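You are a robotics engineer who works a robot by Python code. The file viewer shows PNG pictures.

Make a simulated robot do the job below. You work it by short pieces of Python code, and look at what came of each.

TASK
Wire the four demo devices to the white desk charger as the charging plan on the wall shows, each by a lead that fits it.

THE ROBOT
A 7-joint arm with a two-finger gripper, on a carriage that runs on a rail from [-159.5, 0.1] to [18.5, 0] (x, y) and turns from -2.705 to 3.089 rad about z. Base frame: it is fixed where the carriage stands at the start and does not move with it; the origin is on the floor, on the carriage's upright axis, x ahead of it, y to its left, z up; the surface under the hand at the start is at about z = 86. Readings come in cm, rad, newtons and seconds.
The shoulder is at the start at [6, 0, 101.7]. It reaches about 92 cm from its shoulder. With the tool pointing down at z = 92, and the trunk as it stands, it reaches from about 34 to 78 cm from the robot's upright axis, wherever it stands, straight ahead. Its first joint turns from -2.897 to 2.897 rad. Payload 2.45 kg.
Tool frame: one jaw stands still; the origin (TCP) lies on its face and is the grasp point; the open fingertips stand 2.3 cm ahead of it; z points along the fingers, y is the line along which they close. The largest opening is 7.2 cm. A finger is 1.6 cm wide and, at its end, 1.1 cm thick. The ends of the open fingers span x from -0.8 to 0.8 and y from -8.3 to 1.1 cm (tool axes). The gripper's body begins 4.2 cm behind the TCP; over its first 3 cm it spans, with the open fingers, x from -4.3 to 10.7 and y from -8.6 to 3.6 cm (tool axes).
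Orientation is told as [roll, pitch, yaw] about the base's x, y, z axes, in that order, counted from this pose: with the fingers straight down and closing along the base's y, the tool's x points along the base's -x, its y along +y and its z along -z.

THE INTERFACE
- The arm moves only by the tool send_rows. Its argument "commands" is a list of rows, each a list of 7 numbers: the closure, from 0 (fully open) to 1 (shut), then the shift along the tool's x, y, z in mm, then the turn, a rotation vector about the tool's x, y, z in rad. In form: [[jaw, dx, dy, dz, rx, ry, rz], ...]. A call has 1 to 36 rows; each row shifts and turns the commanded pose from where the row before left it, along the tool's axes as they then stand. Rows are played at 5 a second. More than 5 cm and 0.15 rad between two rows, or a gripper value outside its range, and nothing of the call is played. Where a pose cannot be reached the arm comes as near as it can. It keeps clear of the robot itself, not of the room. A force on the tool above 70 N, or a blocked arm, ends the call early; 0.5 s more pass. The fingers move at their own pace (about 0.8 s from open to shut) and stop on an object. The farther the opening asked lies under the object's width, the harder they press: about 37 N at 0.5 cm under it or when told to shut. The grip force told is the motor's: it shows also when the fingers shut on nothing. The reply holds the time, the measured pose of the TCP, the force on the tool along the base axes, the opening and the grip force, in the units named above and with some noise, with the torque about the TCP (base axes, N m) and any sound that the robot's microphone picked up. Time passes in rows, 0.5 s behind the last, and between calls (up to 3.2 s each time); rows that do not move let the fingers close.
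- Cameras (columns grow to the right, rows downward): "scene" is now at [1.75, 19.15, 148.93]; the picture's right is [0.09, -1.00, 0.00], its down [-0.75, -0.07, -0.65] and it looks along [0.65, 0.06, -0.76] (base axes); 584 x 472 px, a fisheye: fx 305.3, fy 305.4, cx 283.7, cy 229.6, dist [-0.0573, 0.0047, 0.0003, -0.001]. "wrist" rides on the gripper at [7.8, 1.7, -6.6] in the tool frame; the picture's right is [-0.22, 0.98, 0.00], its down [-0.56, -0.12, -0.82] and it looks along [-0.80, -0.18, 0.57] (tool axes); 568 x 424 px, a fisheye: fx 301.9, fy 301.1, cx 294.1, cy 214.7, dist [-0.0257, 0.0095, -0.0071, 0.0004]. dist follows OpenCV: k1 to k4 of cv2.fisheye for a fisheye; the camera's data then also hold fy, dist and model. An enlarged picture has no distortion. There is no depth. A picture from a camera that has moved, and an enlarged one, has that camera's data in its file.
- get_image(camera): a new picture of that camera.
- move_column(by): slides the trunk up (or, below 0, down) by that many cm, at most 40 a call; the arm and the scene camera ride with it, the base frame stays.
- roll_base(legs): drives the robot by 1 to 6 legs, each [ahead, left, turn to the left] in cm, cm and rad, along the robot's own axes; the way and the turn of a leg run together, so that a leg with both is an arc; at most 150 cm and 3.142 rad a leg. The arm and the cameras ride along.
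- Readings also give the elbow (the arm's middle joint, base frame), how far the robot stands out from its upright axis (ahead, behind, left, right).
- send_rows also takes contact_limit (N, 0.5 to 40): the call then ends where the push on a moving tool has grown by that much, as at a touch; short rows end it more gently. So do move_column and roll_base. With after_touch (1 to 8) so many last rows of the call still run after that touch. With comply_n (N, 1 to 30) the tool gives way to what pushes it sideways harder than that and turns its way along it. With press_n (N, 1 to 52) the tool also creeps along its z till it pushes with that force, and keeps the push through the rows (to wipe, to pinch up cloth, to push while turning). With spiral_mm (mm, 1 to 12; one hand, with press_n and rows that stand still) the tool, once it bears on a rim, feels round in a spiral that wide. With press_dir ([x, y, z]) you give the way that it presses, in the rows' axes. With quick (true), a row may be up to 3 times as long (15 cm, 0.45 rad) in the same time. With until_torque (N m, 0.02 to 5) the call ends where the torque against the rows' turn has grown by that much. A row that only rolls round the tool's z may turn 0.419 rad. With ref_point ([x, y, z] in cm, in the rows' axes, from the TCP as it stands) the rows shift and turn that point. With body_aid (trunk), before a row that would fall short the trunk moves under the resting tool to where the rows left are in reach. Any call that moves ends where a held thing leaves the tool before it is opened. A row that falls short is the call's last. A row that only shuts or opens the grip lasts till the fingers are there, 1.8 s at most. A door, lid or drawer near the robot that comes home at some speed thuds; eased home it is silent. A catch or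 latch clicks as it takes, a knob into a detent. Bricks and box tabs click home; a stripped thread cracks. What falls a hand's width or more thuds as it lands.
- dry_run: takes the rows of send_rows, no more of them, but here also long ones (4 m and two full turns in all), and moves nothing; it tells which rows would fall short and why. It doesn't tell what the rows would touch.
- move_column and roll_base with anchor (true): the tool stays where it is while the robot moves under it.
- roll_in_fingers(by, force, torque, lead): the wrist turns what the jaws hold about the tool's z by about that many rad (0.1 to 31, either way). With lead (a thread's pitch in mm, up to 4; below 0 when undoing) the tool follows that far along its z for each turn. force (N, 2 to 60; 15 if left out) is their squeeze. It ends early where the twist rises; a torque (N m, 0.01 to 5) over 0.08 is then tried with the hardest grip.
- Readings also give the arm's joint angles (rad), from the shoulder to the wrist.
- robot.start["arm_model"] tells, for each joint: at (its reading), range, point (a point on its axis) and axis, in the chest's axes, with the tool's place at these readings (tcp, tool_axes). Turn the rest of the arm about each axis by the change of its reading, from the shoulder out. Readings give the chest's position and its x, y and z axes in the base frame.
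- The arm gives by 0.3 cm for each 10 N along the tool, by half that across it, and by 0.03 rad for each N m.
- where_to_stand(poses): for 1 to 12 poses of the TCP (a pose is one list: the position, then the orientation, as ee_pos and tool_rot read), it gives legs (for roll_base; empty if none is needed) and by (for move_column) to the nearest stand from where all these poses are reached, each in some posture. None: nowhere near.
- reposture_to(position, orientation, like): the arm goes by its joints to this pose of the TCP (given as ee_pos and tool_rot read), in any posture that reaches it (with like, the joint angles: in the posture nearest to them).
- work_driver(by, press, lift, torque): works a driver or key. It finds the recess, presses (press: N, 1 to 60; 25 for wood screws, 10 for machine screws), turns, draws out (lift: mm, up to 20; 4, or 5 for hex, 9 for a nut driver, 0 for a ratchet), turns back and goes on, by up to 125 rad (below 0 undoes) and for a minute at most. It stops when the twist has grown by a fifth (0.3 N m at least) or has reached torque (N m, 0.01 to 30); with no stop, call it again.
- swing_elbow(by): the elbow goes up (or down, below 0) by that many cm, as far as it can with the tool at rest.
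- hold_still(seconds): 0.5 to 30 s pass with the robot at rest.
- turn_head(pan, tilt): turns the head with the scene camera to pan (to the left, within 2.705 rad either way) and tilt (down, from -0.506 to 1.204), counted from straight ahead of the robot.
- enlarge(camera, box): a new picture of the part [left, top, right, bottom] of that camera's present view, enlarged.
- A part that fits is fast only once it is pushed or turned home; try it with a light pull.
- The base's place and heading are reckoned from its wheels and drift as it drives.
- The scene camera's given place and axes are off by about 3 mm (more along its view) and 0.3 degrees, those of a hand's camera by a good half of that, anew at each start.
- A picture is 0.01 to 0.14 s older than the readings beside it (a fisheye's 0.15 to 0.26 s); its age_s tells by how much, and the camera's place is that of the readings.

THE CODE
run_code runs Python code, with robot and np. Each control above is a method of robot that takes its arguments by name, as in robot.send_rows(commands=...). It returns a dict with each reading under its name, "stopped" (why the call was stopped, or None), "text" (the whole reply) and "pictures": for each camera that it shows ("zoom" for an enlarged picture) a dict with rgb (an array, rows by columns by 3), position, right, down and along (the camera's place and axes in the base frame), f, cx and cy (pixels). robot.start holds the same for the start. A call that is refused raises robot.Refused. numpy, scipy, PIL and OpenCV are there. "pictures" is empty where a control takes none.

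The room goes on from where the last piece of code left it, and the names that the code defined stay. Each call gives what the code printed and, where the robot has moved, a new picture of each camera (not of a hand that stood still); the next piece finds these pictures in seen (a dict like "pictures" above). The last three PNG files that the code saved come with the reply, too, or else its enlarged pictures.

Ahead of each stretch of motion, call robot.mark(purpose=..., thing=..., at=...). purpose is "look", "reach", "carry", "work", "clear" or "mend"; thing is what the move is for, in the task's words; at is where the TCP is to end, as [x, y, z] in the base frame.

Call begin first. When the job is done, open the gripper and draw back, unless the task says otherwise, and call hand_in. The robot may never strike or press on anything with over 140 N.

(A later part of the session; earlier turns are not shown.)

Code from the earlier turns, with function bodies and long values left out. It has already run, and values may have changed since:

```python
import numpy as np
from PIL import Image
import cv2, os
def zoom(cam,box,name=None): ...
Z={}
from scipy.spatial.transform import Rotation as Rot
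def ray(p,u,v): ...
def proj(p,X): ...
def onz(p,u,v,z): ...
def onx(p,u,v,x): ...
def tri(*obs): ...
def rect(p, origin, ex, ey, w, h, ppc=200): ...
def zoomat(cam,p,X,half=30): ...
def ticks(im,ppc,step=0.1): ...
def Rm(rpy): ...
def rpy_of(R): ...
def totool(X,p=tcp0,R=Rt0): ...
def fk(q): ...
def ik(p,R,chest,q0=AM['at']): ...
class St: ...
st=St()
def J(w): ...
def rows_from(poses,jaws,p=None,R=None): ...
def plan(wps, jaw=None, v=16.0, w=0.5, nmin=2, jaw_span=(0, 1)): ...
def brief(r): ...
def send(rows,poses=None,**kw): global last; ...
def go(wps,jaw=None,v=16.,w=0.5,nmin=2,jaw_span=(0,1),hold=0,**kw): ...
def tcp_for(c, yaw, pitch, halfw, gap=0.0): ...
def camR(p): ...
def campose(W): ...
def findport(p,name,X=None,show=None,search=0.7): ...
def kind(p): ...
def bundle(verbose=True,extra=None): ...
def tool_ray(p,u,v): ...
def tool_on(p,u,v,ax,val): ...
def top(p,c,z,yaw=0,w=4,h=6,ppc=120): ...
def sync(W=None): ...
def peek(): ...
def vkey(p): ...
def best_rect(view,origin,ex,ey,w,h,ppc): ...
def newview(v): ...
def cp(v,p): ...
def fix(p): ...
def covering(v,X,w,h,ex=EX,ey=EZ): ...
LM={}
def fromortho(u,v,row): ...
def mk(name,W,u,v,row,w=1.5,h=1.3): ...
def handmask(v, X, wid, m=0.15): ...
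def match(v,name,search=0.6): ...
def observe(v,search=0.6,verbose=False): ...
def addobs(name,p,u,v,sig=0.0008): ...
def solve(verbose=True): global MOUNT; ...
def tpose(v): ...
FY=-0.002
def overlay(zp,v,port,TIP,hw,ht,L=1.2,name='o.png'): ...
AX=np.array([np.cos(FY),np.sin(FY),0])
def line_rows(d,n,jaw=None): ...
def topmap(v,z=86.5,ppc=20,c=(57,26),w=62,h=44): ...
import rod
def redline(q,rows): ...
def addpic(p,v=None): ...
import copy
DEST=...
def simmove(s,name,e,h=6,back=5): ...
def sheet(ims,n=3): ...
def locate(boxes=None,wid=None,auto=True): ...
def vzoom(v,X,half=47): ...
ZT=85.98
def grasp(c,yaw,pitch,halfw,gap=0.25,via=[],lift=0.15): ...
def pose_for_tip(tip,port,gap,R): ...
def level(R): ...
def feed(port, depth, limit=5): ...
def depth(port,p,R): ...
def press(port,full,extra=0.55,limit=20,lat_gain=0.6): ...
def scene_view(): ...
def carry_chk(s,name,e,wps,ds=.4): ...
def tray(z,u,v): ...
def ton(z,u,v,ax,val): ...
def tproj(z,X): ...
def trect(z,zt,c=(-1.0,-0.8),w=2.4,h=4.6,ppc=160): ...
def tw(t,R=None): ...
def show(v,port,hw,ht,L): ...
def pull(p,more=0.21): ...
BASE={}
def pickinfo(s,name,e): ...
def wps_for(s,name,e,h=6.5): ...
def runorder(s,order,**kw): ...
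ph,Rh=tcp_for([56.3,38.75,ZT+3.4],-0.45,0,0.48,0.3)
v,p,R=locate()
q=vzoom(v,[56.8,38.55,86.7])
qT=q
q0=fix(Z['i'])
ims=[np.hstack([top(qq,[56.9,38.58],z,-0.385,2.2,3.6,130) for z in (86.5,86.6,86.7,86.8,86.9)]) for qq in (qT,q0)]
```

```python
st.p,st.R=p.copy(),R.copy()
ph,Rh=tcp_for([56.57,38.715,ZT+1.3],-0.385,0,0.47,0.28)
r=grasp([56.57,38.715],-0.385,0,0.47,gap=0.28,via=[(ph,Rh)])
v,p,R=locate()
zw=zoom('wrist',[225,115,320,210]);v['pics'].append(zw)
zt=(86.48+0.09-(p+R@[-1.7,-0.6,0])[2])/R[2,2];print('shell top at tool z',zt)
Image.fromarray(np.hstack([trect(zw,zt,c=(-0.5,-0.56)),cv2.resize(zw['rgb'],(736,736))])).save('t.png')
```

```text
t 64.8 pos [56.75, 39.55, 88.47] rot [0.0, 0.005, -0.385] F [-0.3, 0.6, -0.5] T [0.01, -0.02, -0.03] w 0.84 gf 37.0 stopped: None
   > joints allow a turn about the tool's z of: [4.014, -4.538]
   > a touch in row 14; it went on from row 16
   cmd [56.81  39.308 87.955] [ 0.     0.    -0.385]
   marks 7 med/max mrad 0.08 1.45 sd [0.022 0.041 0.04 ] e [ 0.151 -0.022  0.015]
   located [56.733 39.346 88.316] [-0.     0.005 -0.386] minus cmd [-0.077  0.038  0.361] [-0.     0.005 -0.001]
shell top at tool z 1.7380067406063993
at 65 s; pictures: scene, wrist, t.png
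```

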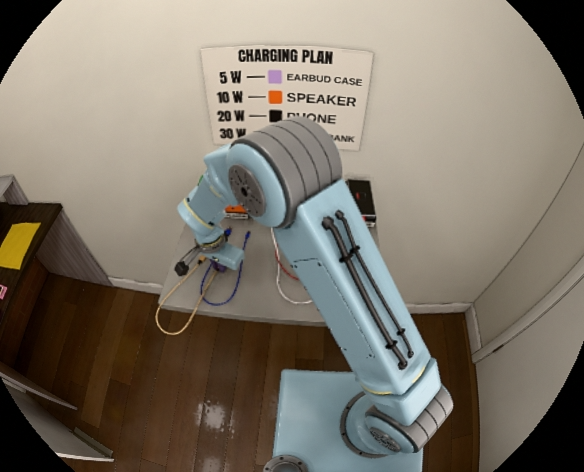

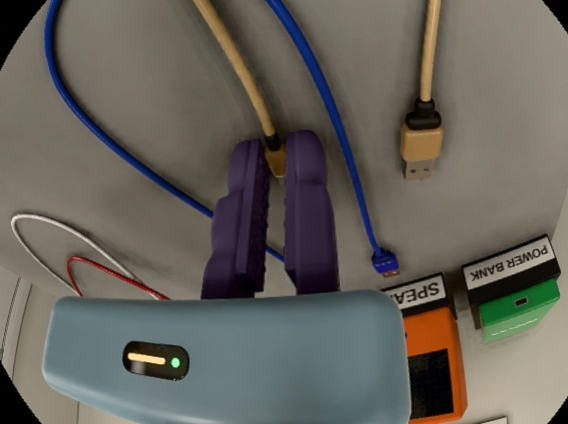

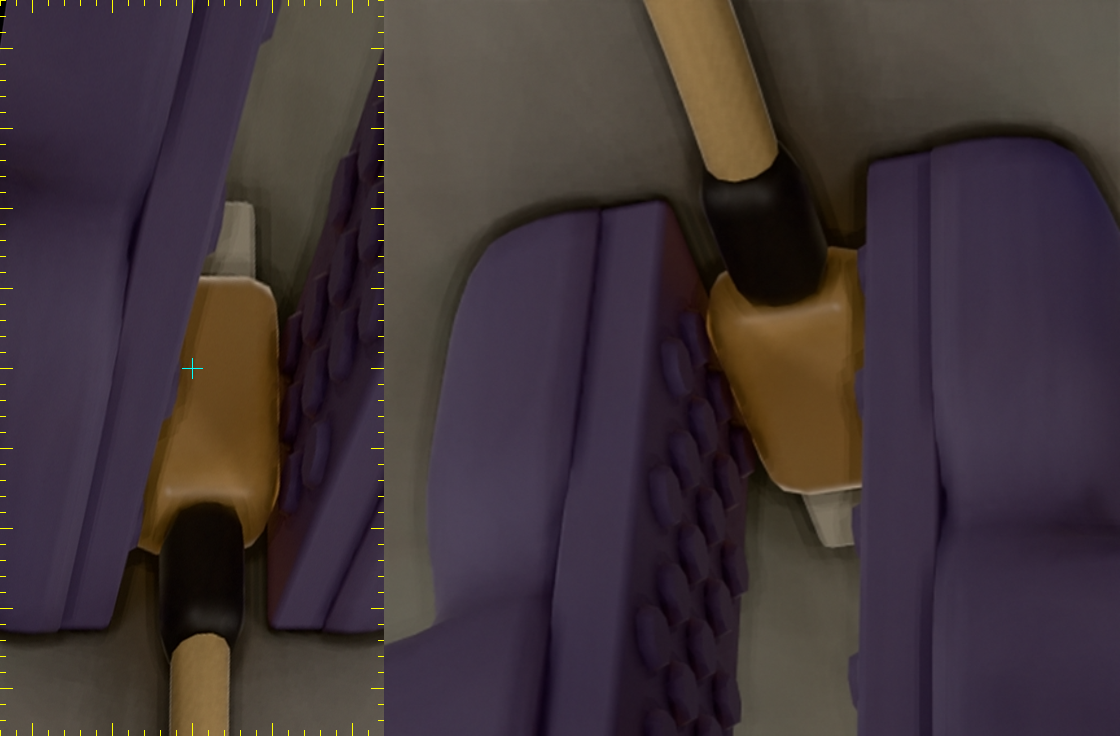

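```python
st.p,st.R=p.copy(),R.copy()
TIP=np.array([-1.56,-0.62,1.82]);RI=Rm([0,-0.012,FY]);pt=pose_for_tip(TIP,'eb',0.5,RI);print(pt)
robot.mark(purpose='carry',thing="tan lead's small plug to the earbud case",at=[float(x) for x in pt+[1.05,0,0]])
r=go([tw([59.8,36.3,91.0],[0,0,-0.36]),tw([65.3,24,93.8],[0,-0.005,-0.17]),tw([70.8,13.2,92.6],[0,-0.012,-0.01]),(pt,RI)],v=12)
v,p,R=locate();show(v,'eb',0.335,0.09,0.54)
```

```text
[70.973 12.795 92.509]
t 69.4 pos [70.94, 13.0, 92.46] rot [0.002, -0.013, -0.001] F [0.2, 0.2, -0.6] T [0.01, 0.02, 0.0] w 0.78 gf 36.8 stopped: None
   > joints allow a turn about the tool's z of: [5.061, -3.665]
   cmd [70.973 12.795 92.509] [ 0.    -0.012 -0.002]
   marks 10 med/max mrad 0.14 1.15 sd [0.013 0.01  0.013] e [-0.174  0.063  0.096]
   located [70.769 12.917 92.58 ] [ 0.004 -0.014  0.   ] minus cmd [-0.204  0.121  0.07 ] [ 0.004 -0.002  0.002]
   port minus tip [ 0.698 -0.134 -0.102]
at 69 s; pictures: scene, wrist, o.png
```

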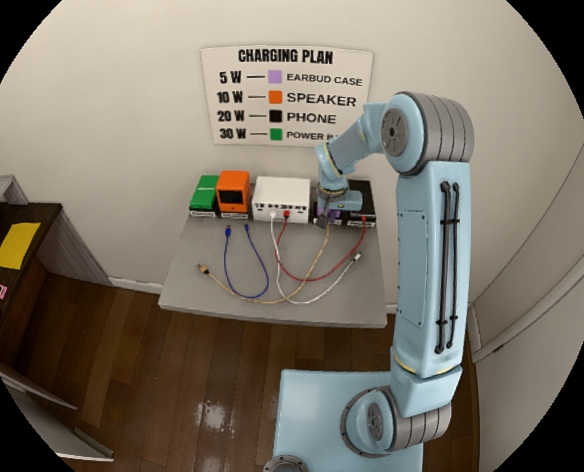

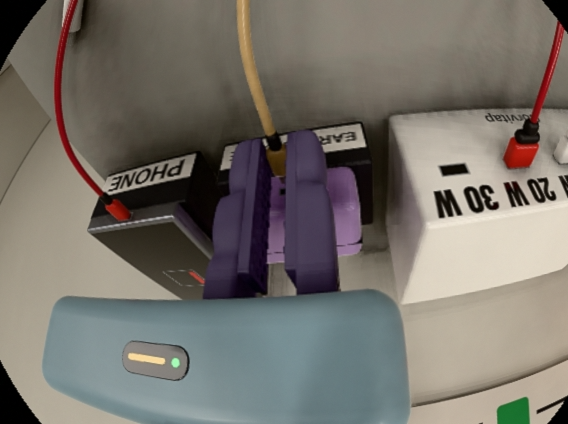

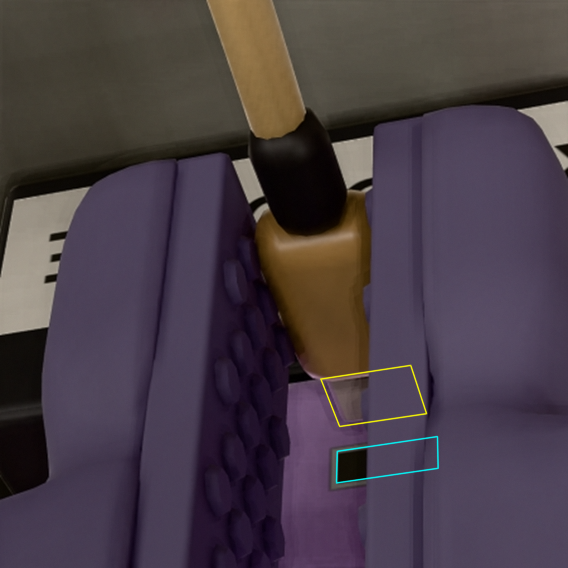

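```python
zw2=v['pics'][-1]
st.p,st.R=p.copy(),R.copy()
robot.mark(purpose='work',thing="push the tan lead's small plug into the earbud case",at=[float(x) for x in p+AX*1.25])
r=feed('eb',0.3,limit=4.5)
v,p,R=locate();print('depth',depth('eb',p,R));show(v,'eb',0.335,0.09,0.54)
Image.fromarray(np.hstack([trect(z_,1.738,c=(-0.5,-0.56)) for z_ in (zw,zw2,v['pics'][-1])])).save('t.png')
```

```text
gap 0.699 lateral [-0.    -0.132 -0.072]
t 70.8 pos [71.41, 12.92, 92.47] rot [0.003, -0.014, 0.0] F [-0.1, 0.0, 0.8] T [0.0, -0.02, 0.0] w 0.78 gf 37.3 stopped: stopped in row 5: the force on the tool changed by as much as was asked; the commanded pose now lies on the row's line, as far along as the tool got
   > joints allow a turn about the tool's z of: [5.061, -3.665]
   > stopped in row 5: the force on the tool changed by as much as was asked; the commanded pose now lies on the row's line, as far along as the tool got
   cmd [71.41 12.92 92.47] [ 0.003 -0.014 -0.   ]
   marks 10 med/max mrad 0.14 1.34 sd [0.012 0.011 0.011] e [-0.077  0.022 -0.061]
   located [71.319 12.777 92.489] [ 0.005 -0.017  0.   ] minus cmd [-0.091 -0.143  0.019] [ 0.002 -0.003  0.   ]
depth [-0.144 -0.005 -0.015]
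   port minus tip [ 0.144  0.005 -0.015]
at 71 s; pictures: scene, wrist, o.png, t.png
```

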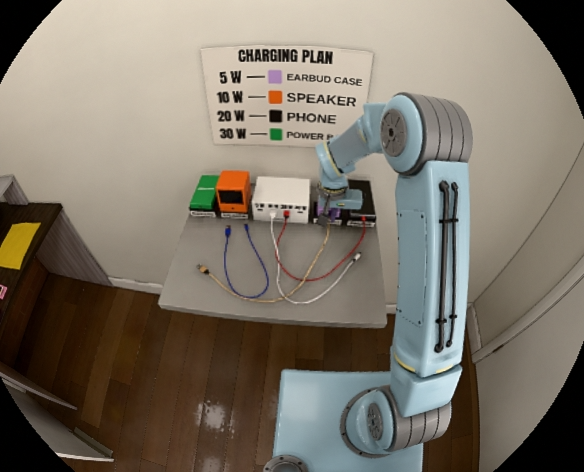

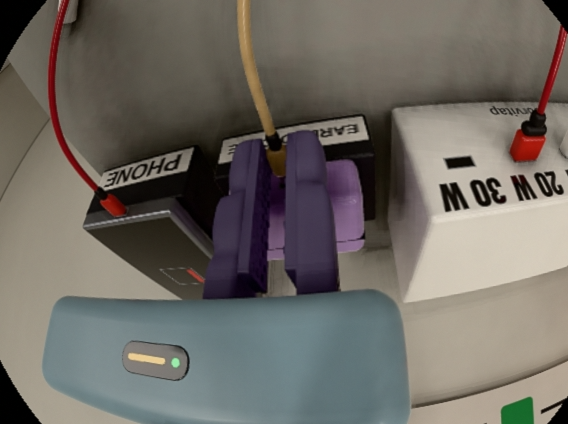

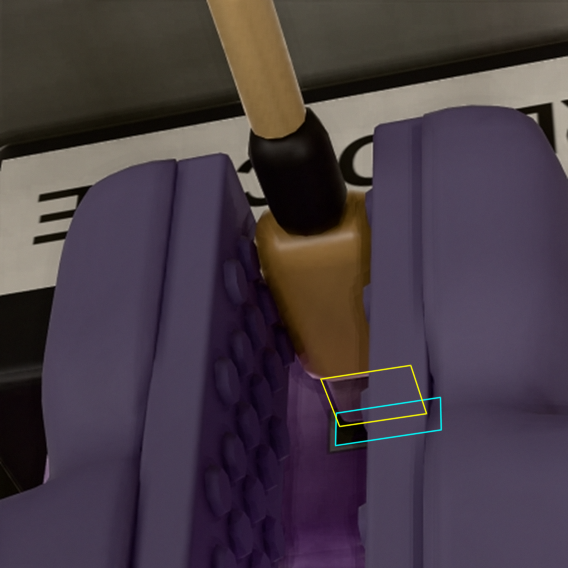

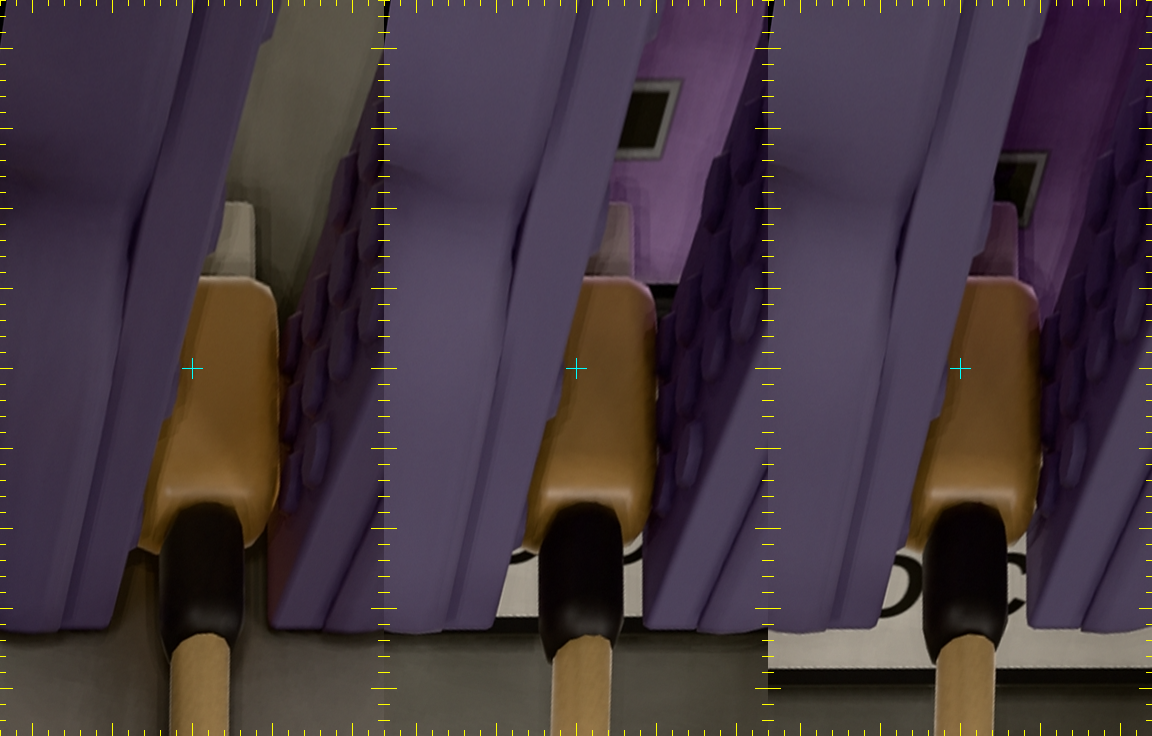

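```python
TIP=np.array([-1.56,-0.595,1.82])
st.p,st.R=p.copy(),R.copy()
d=depth('eb',p,R);lat=-(d-(d@AX)*AX);print(d)
r=send(line_rows(lat+AX*0.06,1)+line_rows(AX*0.48,8),contact_limit=5)
v,p,R=locate();print('depth',depth('eb',p,R));show(v,'eb',0.335,0.09,0.54)
Image.fromarray(np.hstack([trect(z_,1.738,c=(-0.5,-0.56)) for z_ in (zw2,v['pics'][-1])])).save('t.png')
```

```text
[-0.144  0.02  -0.015]
t 72.7 pos [71.59, 12.86, 92.59] rot [0.004, -0.01, -0.001] F [0.1, -0.5, 0.0] T [-0.01, 0.01, 0.05] w 0.78 gf 36.3 stopped: stopped in row 7: the force on the tool changed by as much as was asked; the commanded pose now lies on the row's line, as far along as the tool got
   > joints allow a turn about the tool's z of: [5.061, -3.665]
   > stopped in row 7: the force on the tool changed by as much as was asked; the commanded pose now lies on the row's line, as far along as the tool got
   cmd [71.59 12.86 92.59] [ 0.004 -0.01  -0.001]
   marks 10 med/max mrad 0.13 1.38 sd [0.012 0.011 0.01 ] e [-0.096  0.078  0.053]
   located [71.548 12.813 92.499] [ 0.004 -0.013 -0.001] minus cmd [-0.042 -0.047 -0.091] [ 0.    -0.003  0.   ]
depth [ 0.079  0.053 -0.01 ]
   port minus tip [-0.079 -0.053 -0.02 ]
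at 73 s; pictures: scene, wrist, o.png, t.png
```

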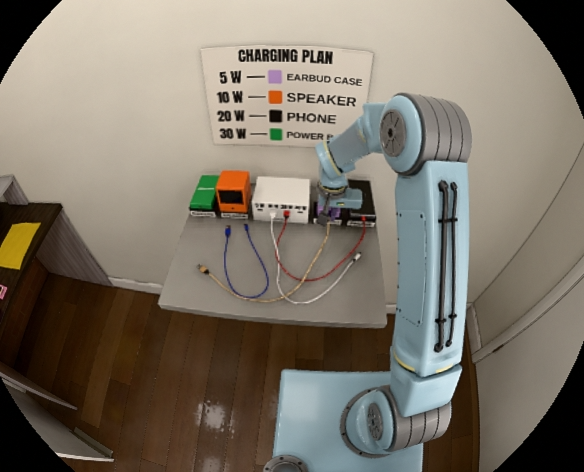

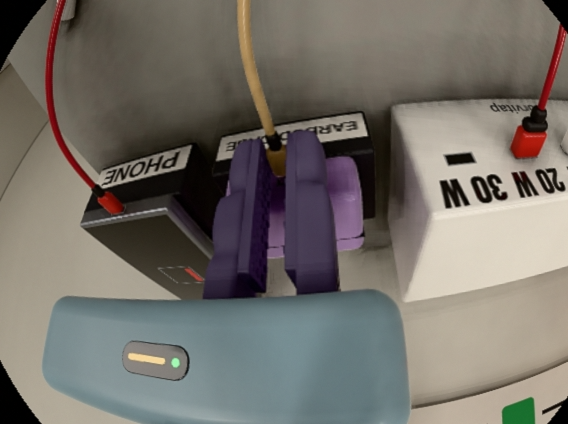

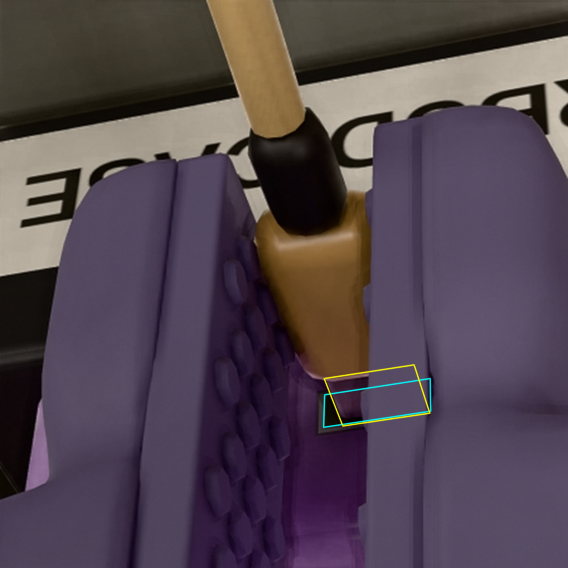

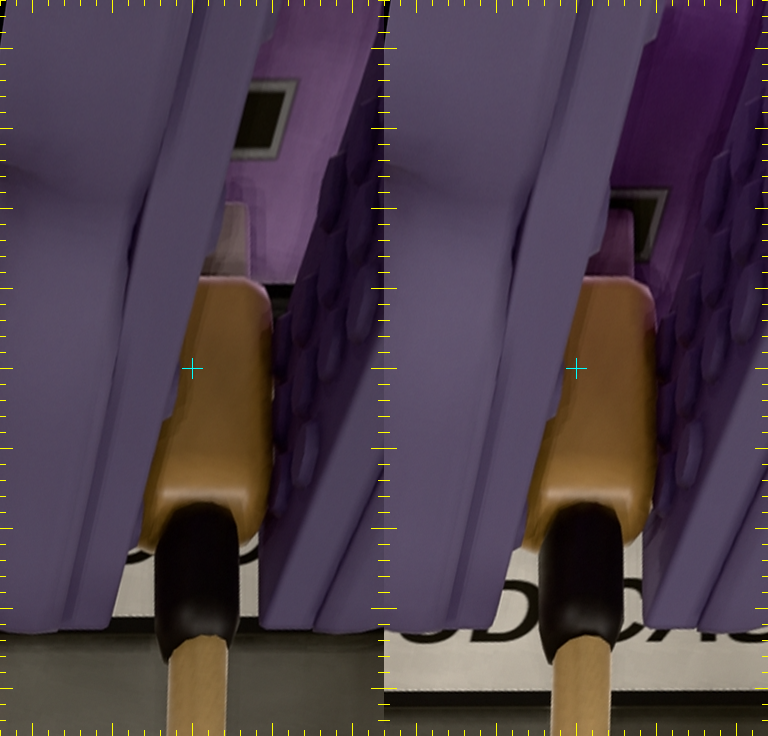

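```python
st.p,st.R=p.copy(),R.copy()
r=send(line_rows([0,-0.055,0.005],1)+line_rows(AX*0.98,10)+[[1,0,0,0,0,0,0]],contact_limit=17)
v,p,R=locate();print('depth',depth('eb',p,R));show(v,'eb',0.335,0.09,0.54)
```

```text
t 75.3 pos [72.17, 12.76, 92.5] rot [0.003, 0.002, -0.003] F [-12.5, -0.5, 2.0] T [0.0, 0.25, -0.05] w 0.78 gf 37.1 stopped: None
   > joints allow a turn about the tool's z of: [4.887, -3.665]
   > heard: snap
   cmd [72.528 12.756 92.504] [ 0.004 -0.013 -0.001]
   marks 9 med/max mrad 0.18 1.38 sd [0.019 0.02  0.015] e [-0.135 -0.038  0.015]
   located [72.129 12.795 92.501] [ 0.002 -0.    -0.003] minus cmd [-0.399  0.039 -0.003] [-0.002  0.013 -0.002]
depth [ 0.634  0.028 -0.028]
   port minus tip [-0.634 -0.028 -0.002]
at 75 s; pictures: scene, wrist, o.png
```

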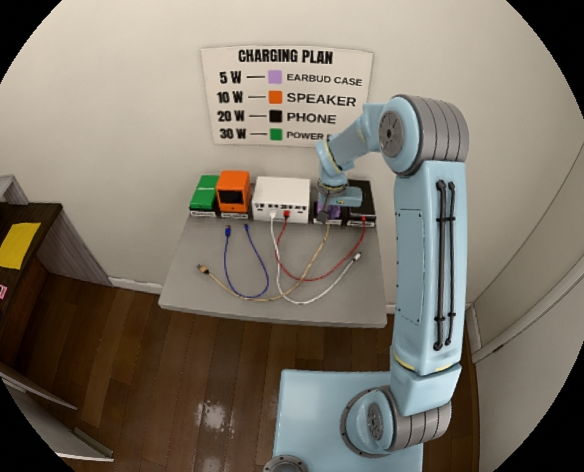

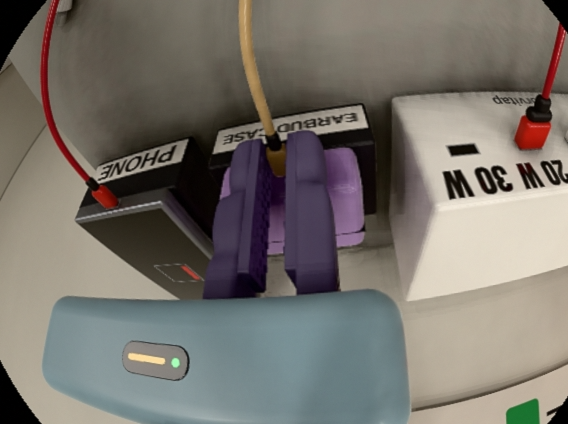

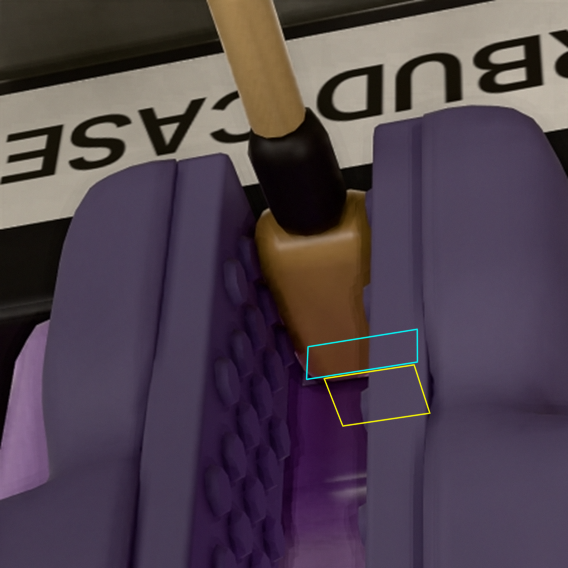

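```python
robot.mark(purpose='work',thing="light pull on the tan lead's small plug",at=[float(x) for x in p])
r=pull(p,0.2)
v,p,R=locate();print('depth',depth('eb',p,R))
vs=scene_view();TM=topmap(vs)
Image.fromarray(TM).save('top.png')
qs=vzoom(vs,[58,45,86.6],30);Image.fromarray(qs['rgb']).save('t.png')
```

```text
t 76.4 pos [72.14, 12.75, 92.48] rot [0.003, -0.014, -0.001] F [2.5, 0.8, 0.8] T [0.03, -0.04, 0.03] w 0.78 gf 37.5 stopped: None
   > mean force: [2.42, 1.06, -0.47]
   > joints allow a turn about the tool's z of: [4.887, -3.665]
   cmd [71.929 12.757 92.504] [ 0.004 -0.013 -0.001]
   marks 10 med/max mrad 0.2 1.38 sd [0.018 0.019 0.015] e [-0.053 -0.005 -0.027]
   located [72.1   12.783 92.489] [ 0.004 -0.015 -0.   ] minus cmd [ 0.171  0.026 -0.015] [-0.    -0.001  0.   ]
depth [ 0.633  0.024 -0.019]
at 76 s; pictures: scene, wrist, top.png, t.png
```

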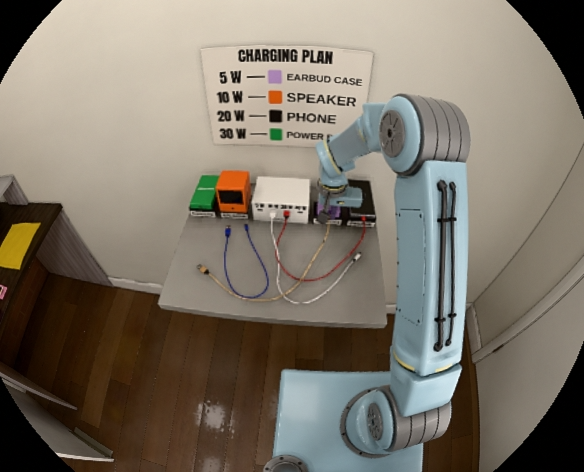

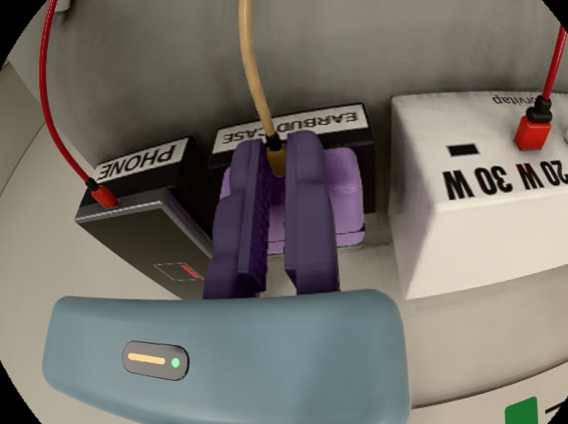

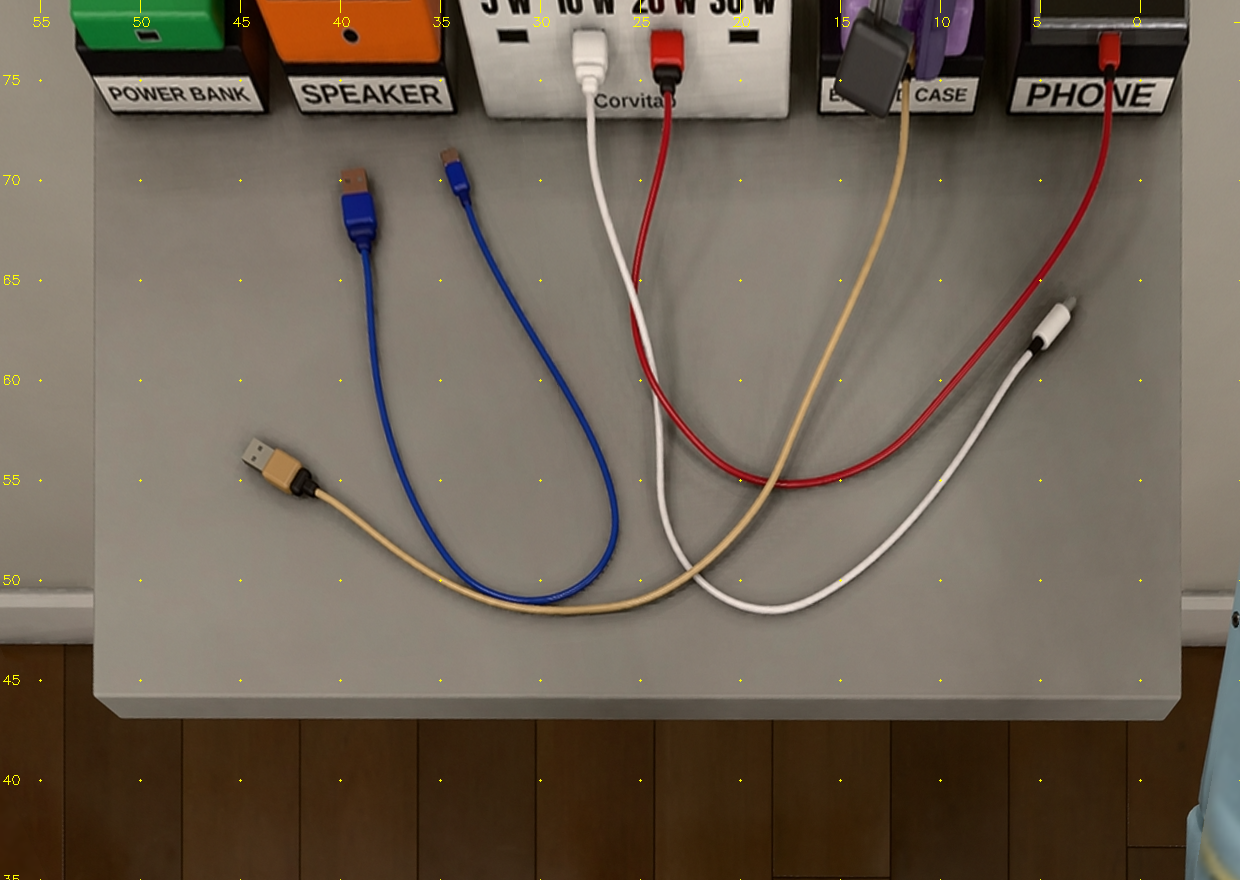

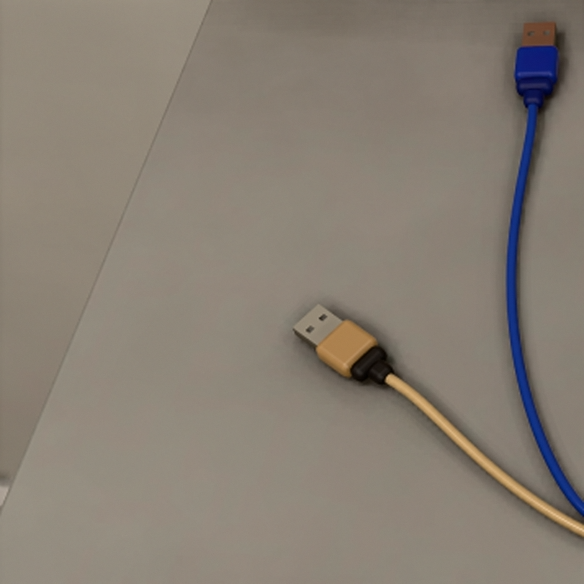

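```python
from scipy.interpolate import splprep, splev
def setshape(L,pts):
    # pts: (u,v,height over the lying cable) in the top map, from the A tip to the small tip
    A=np.array([list(x)+[0]*(3-len(x)) for x in pts],float);P=rod.px(A[:,:2]);z=rod.ZS+rod.RC+A[:,2];c=np.array([16.7,19.15])
    P=c+(P-c)*((148.9-z-0.1)/(148.9-86.5))[:,None];P=np.c_[P,z]
    tck,_=splprep(P[1:-1].T,s=0.05);cc=np.array(splev(np.linspace(0,1,400),tck)).T
    d=np.r_[0,np.cumsum(np.linalg.norm(np.diff(cc,axis=0),axis=1))];u=np.linspace(0,d[-1],rod.N+1);print(L.name,'length',round(d[-1],1),'of',round(L.L,1))
    X=np.vstack([P[0],np.stack([np.interp(u,d,cc[:,i]) for i in range(3)],1),P[-1]]);L.R,_=rod.frames(X);L.x0=X[0].copy()
def holdat(L,e):
    P=LM[DEST[L.name,e]];L.hold[e]=(P+[1.18 if e==0 else .65,0,0],Rot.from_euler('z',np.pi if e==0 else 0).as_matrix())
B2={}
for mu in (.55,.9):
    s=copy.deepcopy(BASE[.9]);s.mu=mu
    setshape(s.ld['blue'],[(354,170,.23),(365,250,.23),(370,310),(376,380),(392,450),(420,515),(455,570),(495,595),(535,600),(578,590),(607,562),(616,520),(605,470),(578,410),(540,345),(503,280),(478,230),(467,205,.13),(448,150,.13)])
    setshape(s.ld['tan'],[(250,447,.23),(316,491,.23),(360,523),(410,561),(470,596),(540,611),(610,608,.1),(670,588,.4),(720,555,.7),(760,505,1.1),(785,455,1.5),(812,385,2.2),(845,315,2.9),(880,240,3.5),(900,170,4),(906,100,4.2),(907,78,4.27),(907,25,4.27)])
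    holdat(s.ld['tan'],1);s.settle(15);B2[mu]=s
ims=[]
for o in ([('blue',1),('tan',0),('blue',0)],[('blue',1),('blue',0),('tan',0)],[('tan',0),('blue',1),('blue',0)]):
    for mu in (.55,.9):
        s,im=runorder(B2[mu],o);ims+=im;print()
Image.fromarray(sheet(ims)).save('sim.png')
```

```text
blue length 45.0 of 45.3
tan length 45.2 of 45.6
blue length 45.0 of 45.3
tan length 45.2 of 45.6
blue1 tip [71.6 34.8 86.5] yaw 0.39 pitch 0.01 roll -0.00 room 2.85 blue [-0.3  5.3  0.1]
   least clearance 2.95 blue [71.  34.9 87.9]
tan0 tip [55.6 44.5 86.6] yaw 1.57 pitch -0.01 roll 0.00 room 0.59 blue [-3.9 -2.8 -0.2]
   least clearance 0.73 blue [56.  44.3 87.7]
blue0 tip [71.2 39.3 86.6] yaw -0.41 pitch 0.01 roll 0.00 room 3.99 blue [-5.9  5.5  3.6]
   least clearance 1.21 red [71.9 19.8 91.3]

blue1 tip [71.5 34.8 86.5] yaw 0.39 pitch 0.01 roll 0.00 room 2.71 blue [-0.2  5.2  0.1]
   least clearance 2.84 blue [70.9 34.9 87.9]
tan0 tip [55.1 44.9 86.6] yaw 1.43 pitch 0.00 roll -0.00 room -0.17 blue [-3.1 -1.8  0.6]
   least clearance -0.17 blue [55.4 44.7 87.7]
blue0 tip [70.7 39.6 86.6] yaw -0.59 pitch 0.01 roll 0.00 room 3.78 blue [-6.1  5.   3.7]
   least clearance 1.21 red [71.9 19.9 91.3]

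blue1 tip [71.6 34.8 86.5] yaw 0.39 pitch 0.01 roll -0.00 room 2.85 blue [-0.3  5.3  0.1]
   least clearance 2.95 blue [71.  34.9 87.9]
blue0 tip [70.6 39.6 86.6] yaw -0.06 pitch 0.01 roll 0.00 room 2.67 blue [-5.4  4.1  2.8]
   least clearance 1.21 red [71.9 19.9 91.3]
tan0 tip [55.9 44.2 86.6] yaw 1.51 pitch 0.01 roll 0.00 room 2.69 blue [-5.  -4.9  5.2]
   least clearance -0.17 blue [59.4 41.5 91.8]

blue1 tip [71.5 34.8 86.5] yaw 0.39 pitch 0.01 roll 0.00 room 2.71 blue [-0.2  5.2  0.1]
   least clearance 2.84 blue [70.9 34.9 87.9]
blue0 tip [70.5 39.7 86.6] yaw -0.15 pitch -0.00 roll -0.01 room 2.73 blue [-5.5  4.1  3. ]
   least clearance 1.21 red [71.9 19.9 91.3]
tan0 tip [56.2 43.6 86.6] yaw 2.11 pitch -0.01 roll -0.01 room 5.81 blue [-9.1  1.5  0.7]
   least clearance -0.17 blue [61.6 39.2 92.6]

tan0 tip [55.7 44.7 86.6] yaw 1.40 pitch -0.00 roll 0.00 room 3.83 blue [-6.9 -3.9 -0.2]
   least clearance 1.4 white [72.  30.6 91.3]
blue1 tip [71.6 34.8 86.5] yaw 0.38 pitch 0.01 roll -0.00 room 0.93 tan [-2.9 -3.4  4.1]
   least clearance 1.77 tan [71.  34.9 87.9]
blue0 tip [70.8 39.  86.6] yaw -0.37 pitch 0.01 roll 0.00 room 4.11 blue [-6.5  5.   3.3]
   least clearance 1.22 red [71.9 19.9 91.3]

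tan0 tip [55.8 44.7 86.6] yaw 1.17 pitch 0.01 roll 0.00 room 3.76 blue [-6.3 -5.  -0.1]
   least clearance 1.39 white [72.  30.6 91.3]
blue1 tip [71.6 34.8 86.5] yaw 0.56 pitch 0.00 roll 2.85 room 0.62 tan [-2.6 -3.5  4.1]
   least clearance 0.94 blue [71.  34.9 87.8]
blue0 tip [71.9 44.2 86.6] yaw -0.13 pitch -0.13 roll -3.08 room -0.16 blue [-2.7  2.4  3.7]
   least clearance 0.01 blue [71.  43.5 88.3]
at 76 s; pictures: sim.png
```

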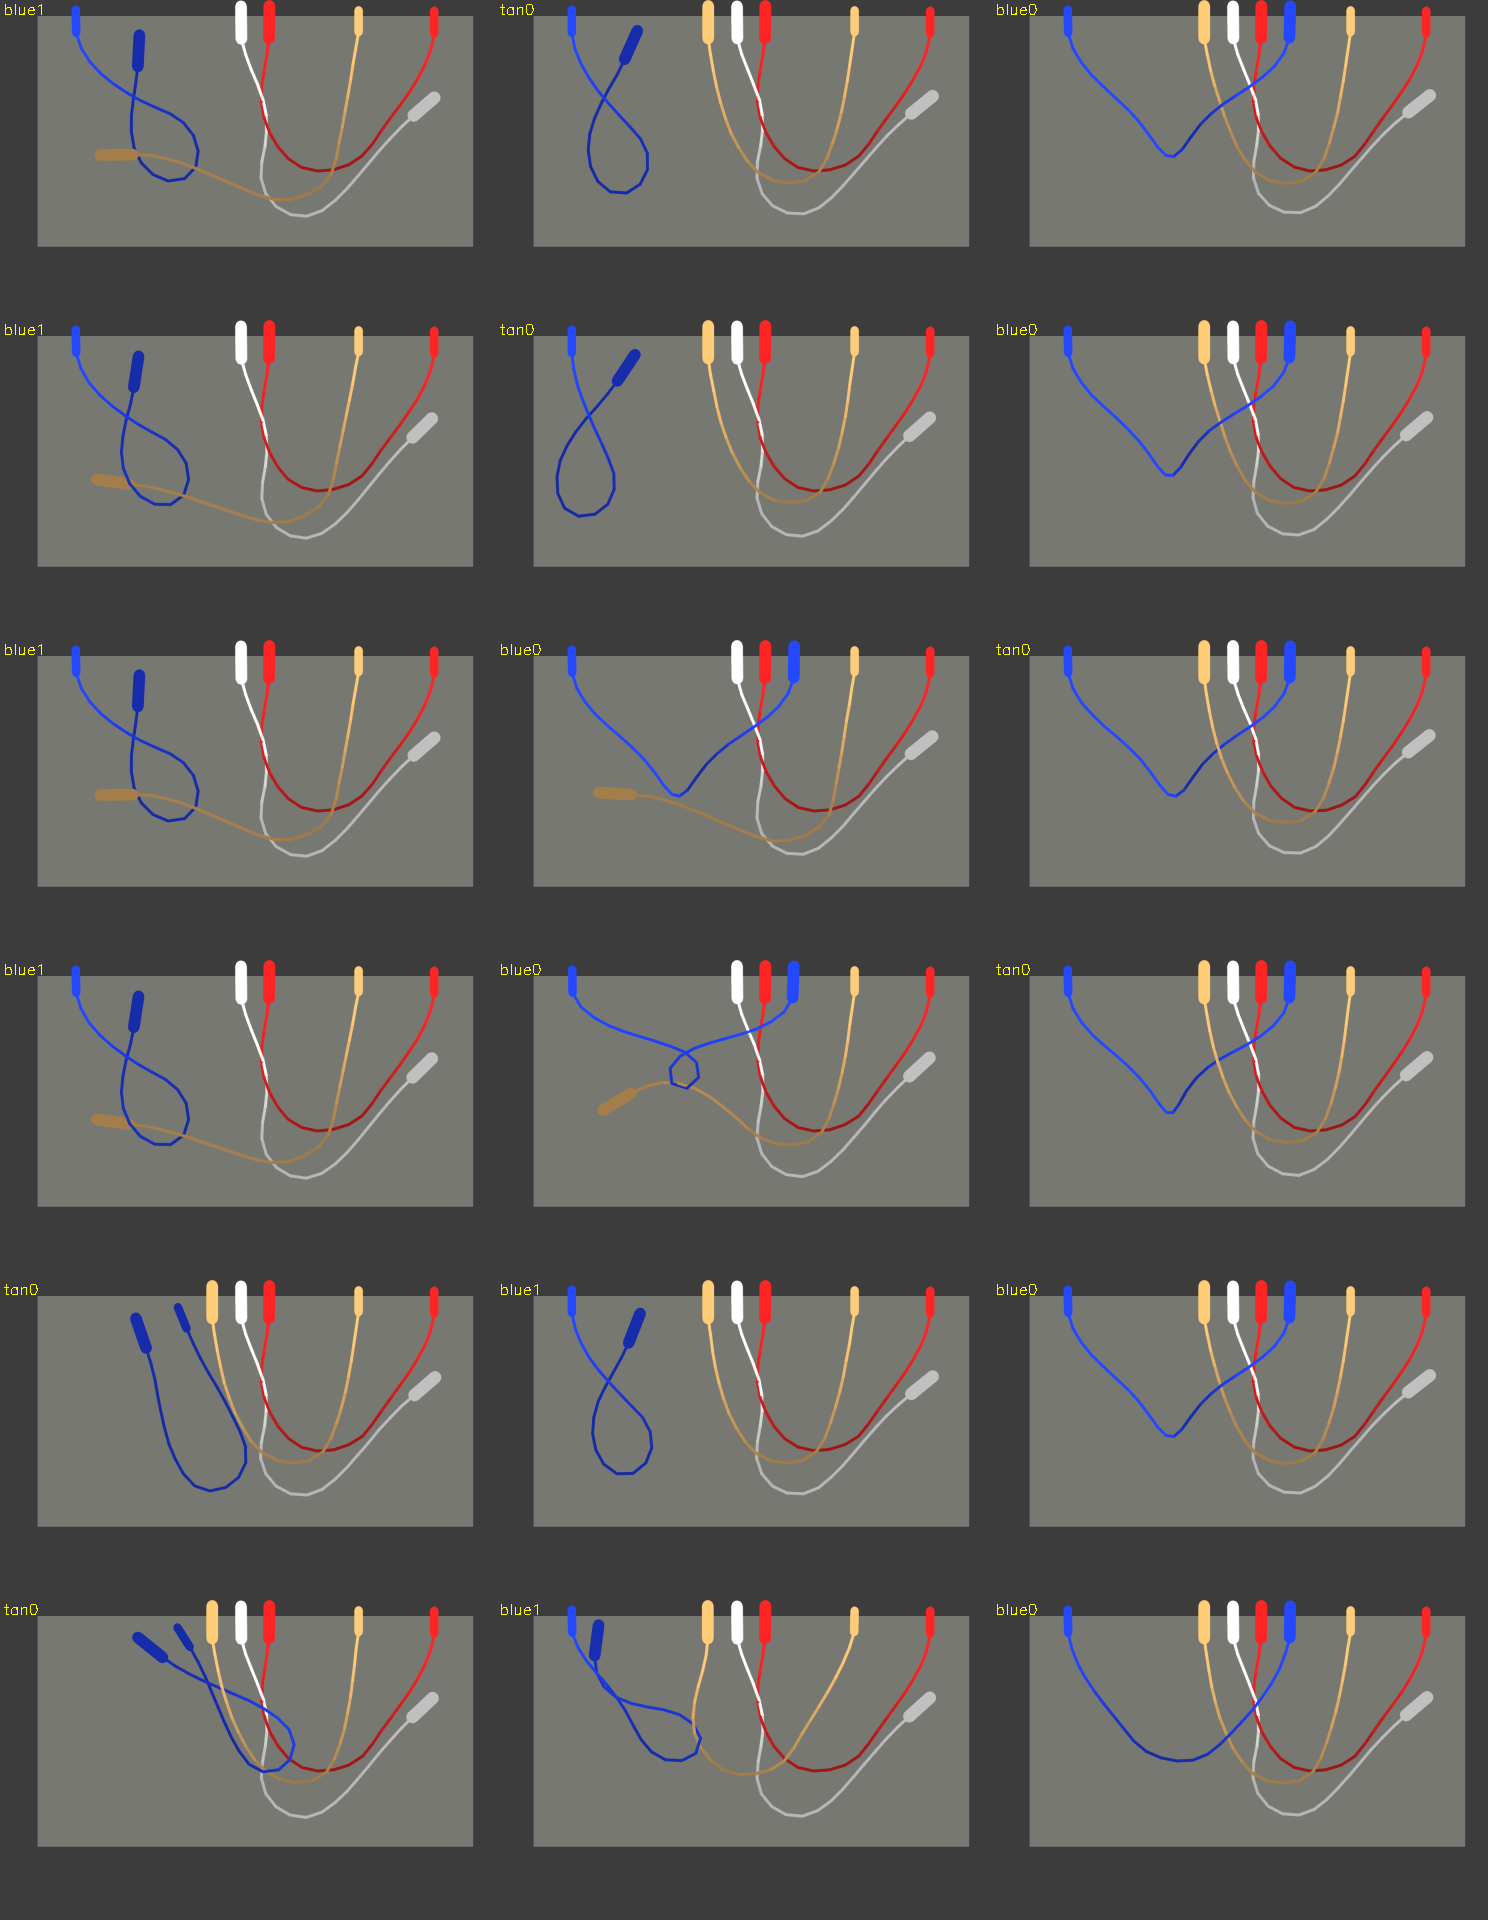

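```python
qs=vzoom(vs,[49,32,86.5],25);Image.fromarray(qs['rgb']).save('t.png')
ims=[]
for mu,muc in ((.55,.4),(.9,.4),(.7,.8)):
    s=copy.deepcopy(B2[.9]);s.mu=mu;s.muc=muc;pickinfo(s,'tan',0)
    carry_chk(s,'tan',0,[(54.3,44.0,90.5,1.05),(55,42,95,.9),(62,35.5,96,.4),(70,31,93.3,.05),(72.5,30.5,90.7,0),(74.27,30.5,90.7,0)],ds=.45)
    ims.append(cv2.resize(s.draw()[80:],None,fx=.4,fy=.4,interpolation=cv2.INTER_AREA))
    s,im=runorder(s,[('blue',1),('blue',0)],h=5.5);ims+=im;print()
Image.fromarray(sheet(ims)).save('sim.png')
```

```text
tan0 tip [55.8 44.7 86.6] yaw 1.17 pitch 0.01 roll 0.00 room 3.76 blue [-6.3 -5.  -0.1]
   least clearance 1.38 white [71.8 30.5 91. ]
blue1 tip [71.6 34.8 86.5] yaw 0.49 pitch 0.00 roll 2.88 room 0.75 tan [-2.4 -3.6  4.2]
   least clearance 0.85 blue [70.9 35.  87.8]
blue0 tip [64.9 52.1 86.6] yaw 1.41 pitch -0.21 roll -3.13 room 2.09 blue [-5.  -4.   3.2]
   least clearance -0.17 blue [66.6 49.6 89.8]

tan0 tip [55.8 44.7 86.6] yaw 1.17 pitch 0.01 roll 0.00 room 3.76 blue [-6.3 -5.  -0.1]
   least clearance 1.38 white [71.8 30.5 91. ]
blue1 tip [71.5 34.8 86.5] yaw 0.54 pitch 0.00 roll 2.86 room 0.69 tan [-2.5 -3.5  4.2]
   least clearance 0.82 blue [70.9 35.  87.8]
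blue0 tip [67.3 50.9 86.6] yaw 1.09 pitch -0.23 roll -3.13 room 0.25 blue [-3.2 -3.1  3.3]
   least clearance -0.17 blue [68.2 50.  88.2]

tan0 tip [55.8 44.7 86.6] yaw 1.17 pitch 0.01 roll 0.00 room 3.76 blue [-6.3 -5.  -0.1]
   least clearance 1.38 white [71.8 30.5 91. ]
blue1 tip [71.5 34.8 86.5] yaw 0.52 pitch 0.00 roll 2.88 room 0.72 tan [-2.4 -3.6  4.2]
   least clearance 1.01 blue [70.9 35.  87.8]
blue0 tip [69.2 52.7 84.2] yaw 1.09 pitch -0.66 roll -3.13 room 1.08 blue [-3.8 -3.9  6.4]
   least clearance -0.17 blue [69.9 50.5 89.3]
at 76 s; pictures: t.png, sim.png
```

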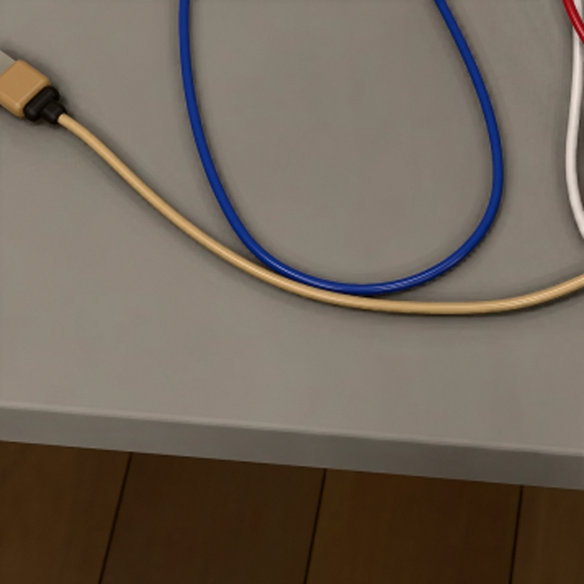

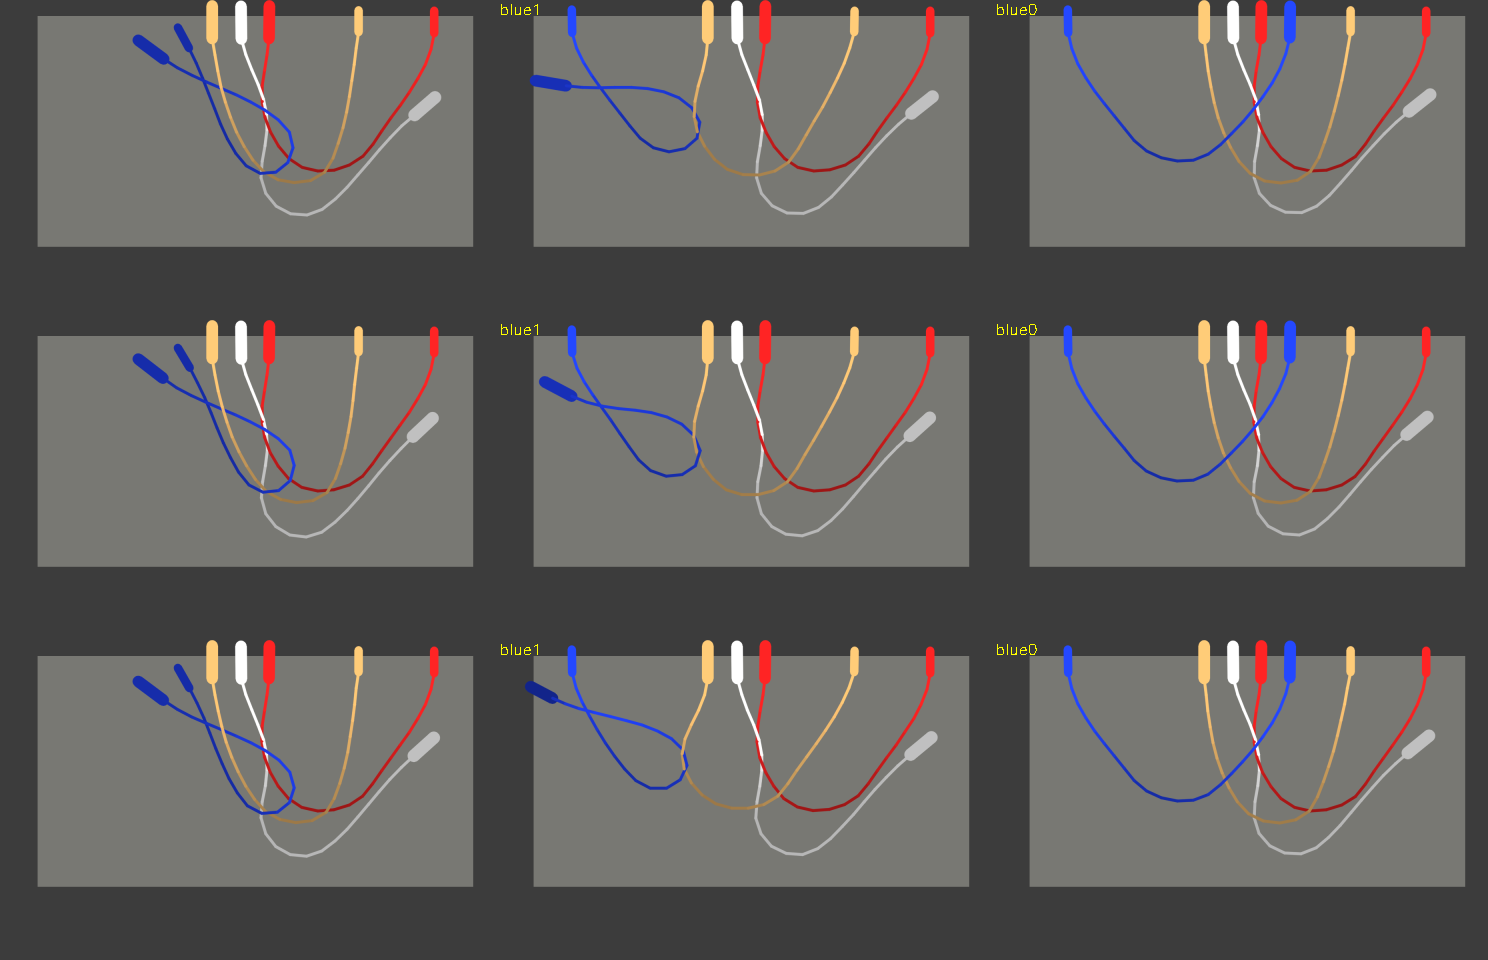

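```python
robot.mark(purpose='clear',thing="tan lead's small plug",at=[71.2,13.0,94.2])
r=send([[J(1.7),0,0,0,0,0,0],[J(2.1),0,1.0,0,0,0,0]])
TILT=-0.26
ph,Rh=tcp_for([69.5,34.0,ZT+2.8],0.31,TILT,0.48,0.3);print(ph)
robot.mark(purpose='reach',thing="blue lead's USB-C plug",at=[float(ph[0]),float(ph[1]),88.4])
wps=[([71.0,13.2,94.3],None),([69.2,22,95.4],[0,-0.12,0.1]),([68.6,33,94.2],[0,-0.25,0.28]),(ph,Rh)]
print(robot.dry_run(commands=plan(wps,v=12)[0])['text'])
r=go(wps,v=12)
v,p,R=locate()
q=vzoom(v,[70.2,34.2,86.6])
Image.fromarray(np.hstack([top(q,[69.7,34.05],86.65,0.32,4,5.5,130),cv2.resize(q['rgb'],(715,715))])).save('t.png')
```

```text
t 77.5 pos [72.09, 12.97, 92.5] rot [0.004, -0.008, 0.0] F [-0.1, 0.3, -0.5] T [0.04, 0.01, -0.01] w 2.12 gf 0.1 stopped: None
   > joints allow a turn about the tool's z of: [4.887, -3.665]
   cmd [71.929 12.857 92.504] [ 0.004 -0.013 -0.001]
[68.699 34.562 91.208]
every row is in reach
t 81.0 pos [68.85, 34.6, 91.14] rot [-0.003, -0.255, 0.307] F [-0.2, -0.2, -0.8] T [-0.01, 0.01, 0.01] w 2.12 gf 0.0 stopped: None
   > joints allow a turn about the tool's z of: [4.014, -3.84]
   cmd [68.699 34.562 91.208] [ 0.   -0.26  0.31]
   marks 19 med/max mrad 0.19 2.07 sd [0.006 0.008 0.013] e [-0.107 -0.057  0.137]
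   located [68.842 34.493 91.237] [-0.003 -0.256  0.304] minus cmd [ 0.143 -0.069  0.029] [-0.003  0.004 -0.006]
at 81 s; pictures: scene, wrist, t.png
```

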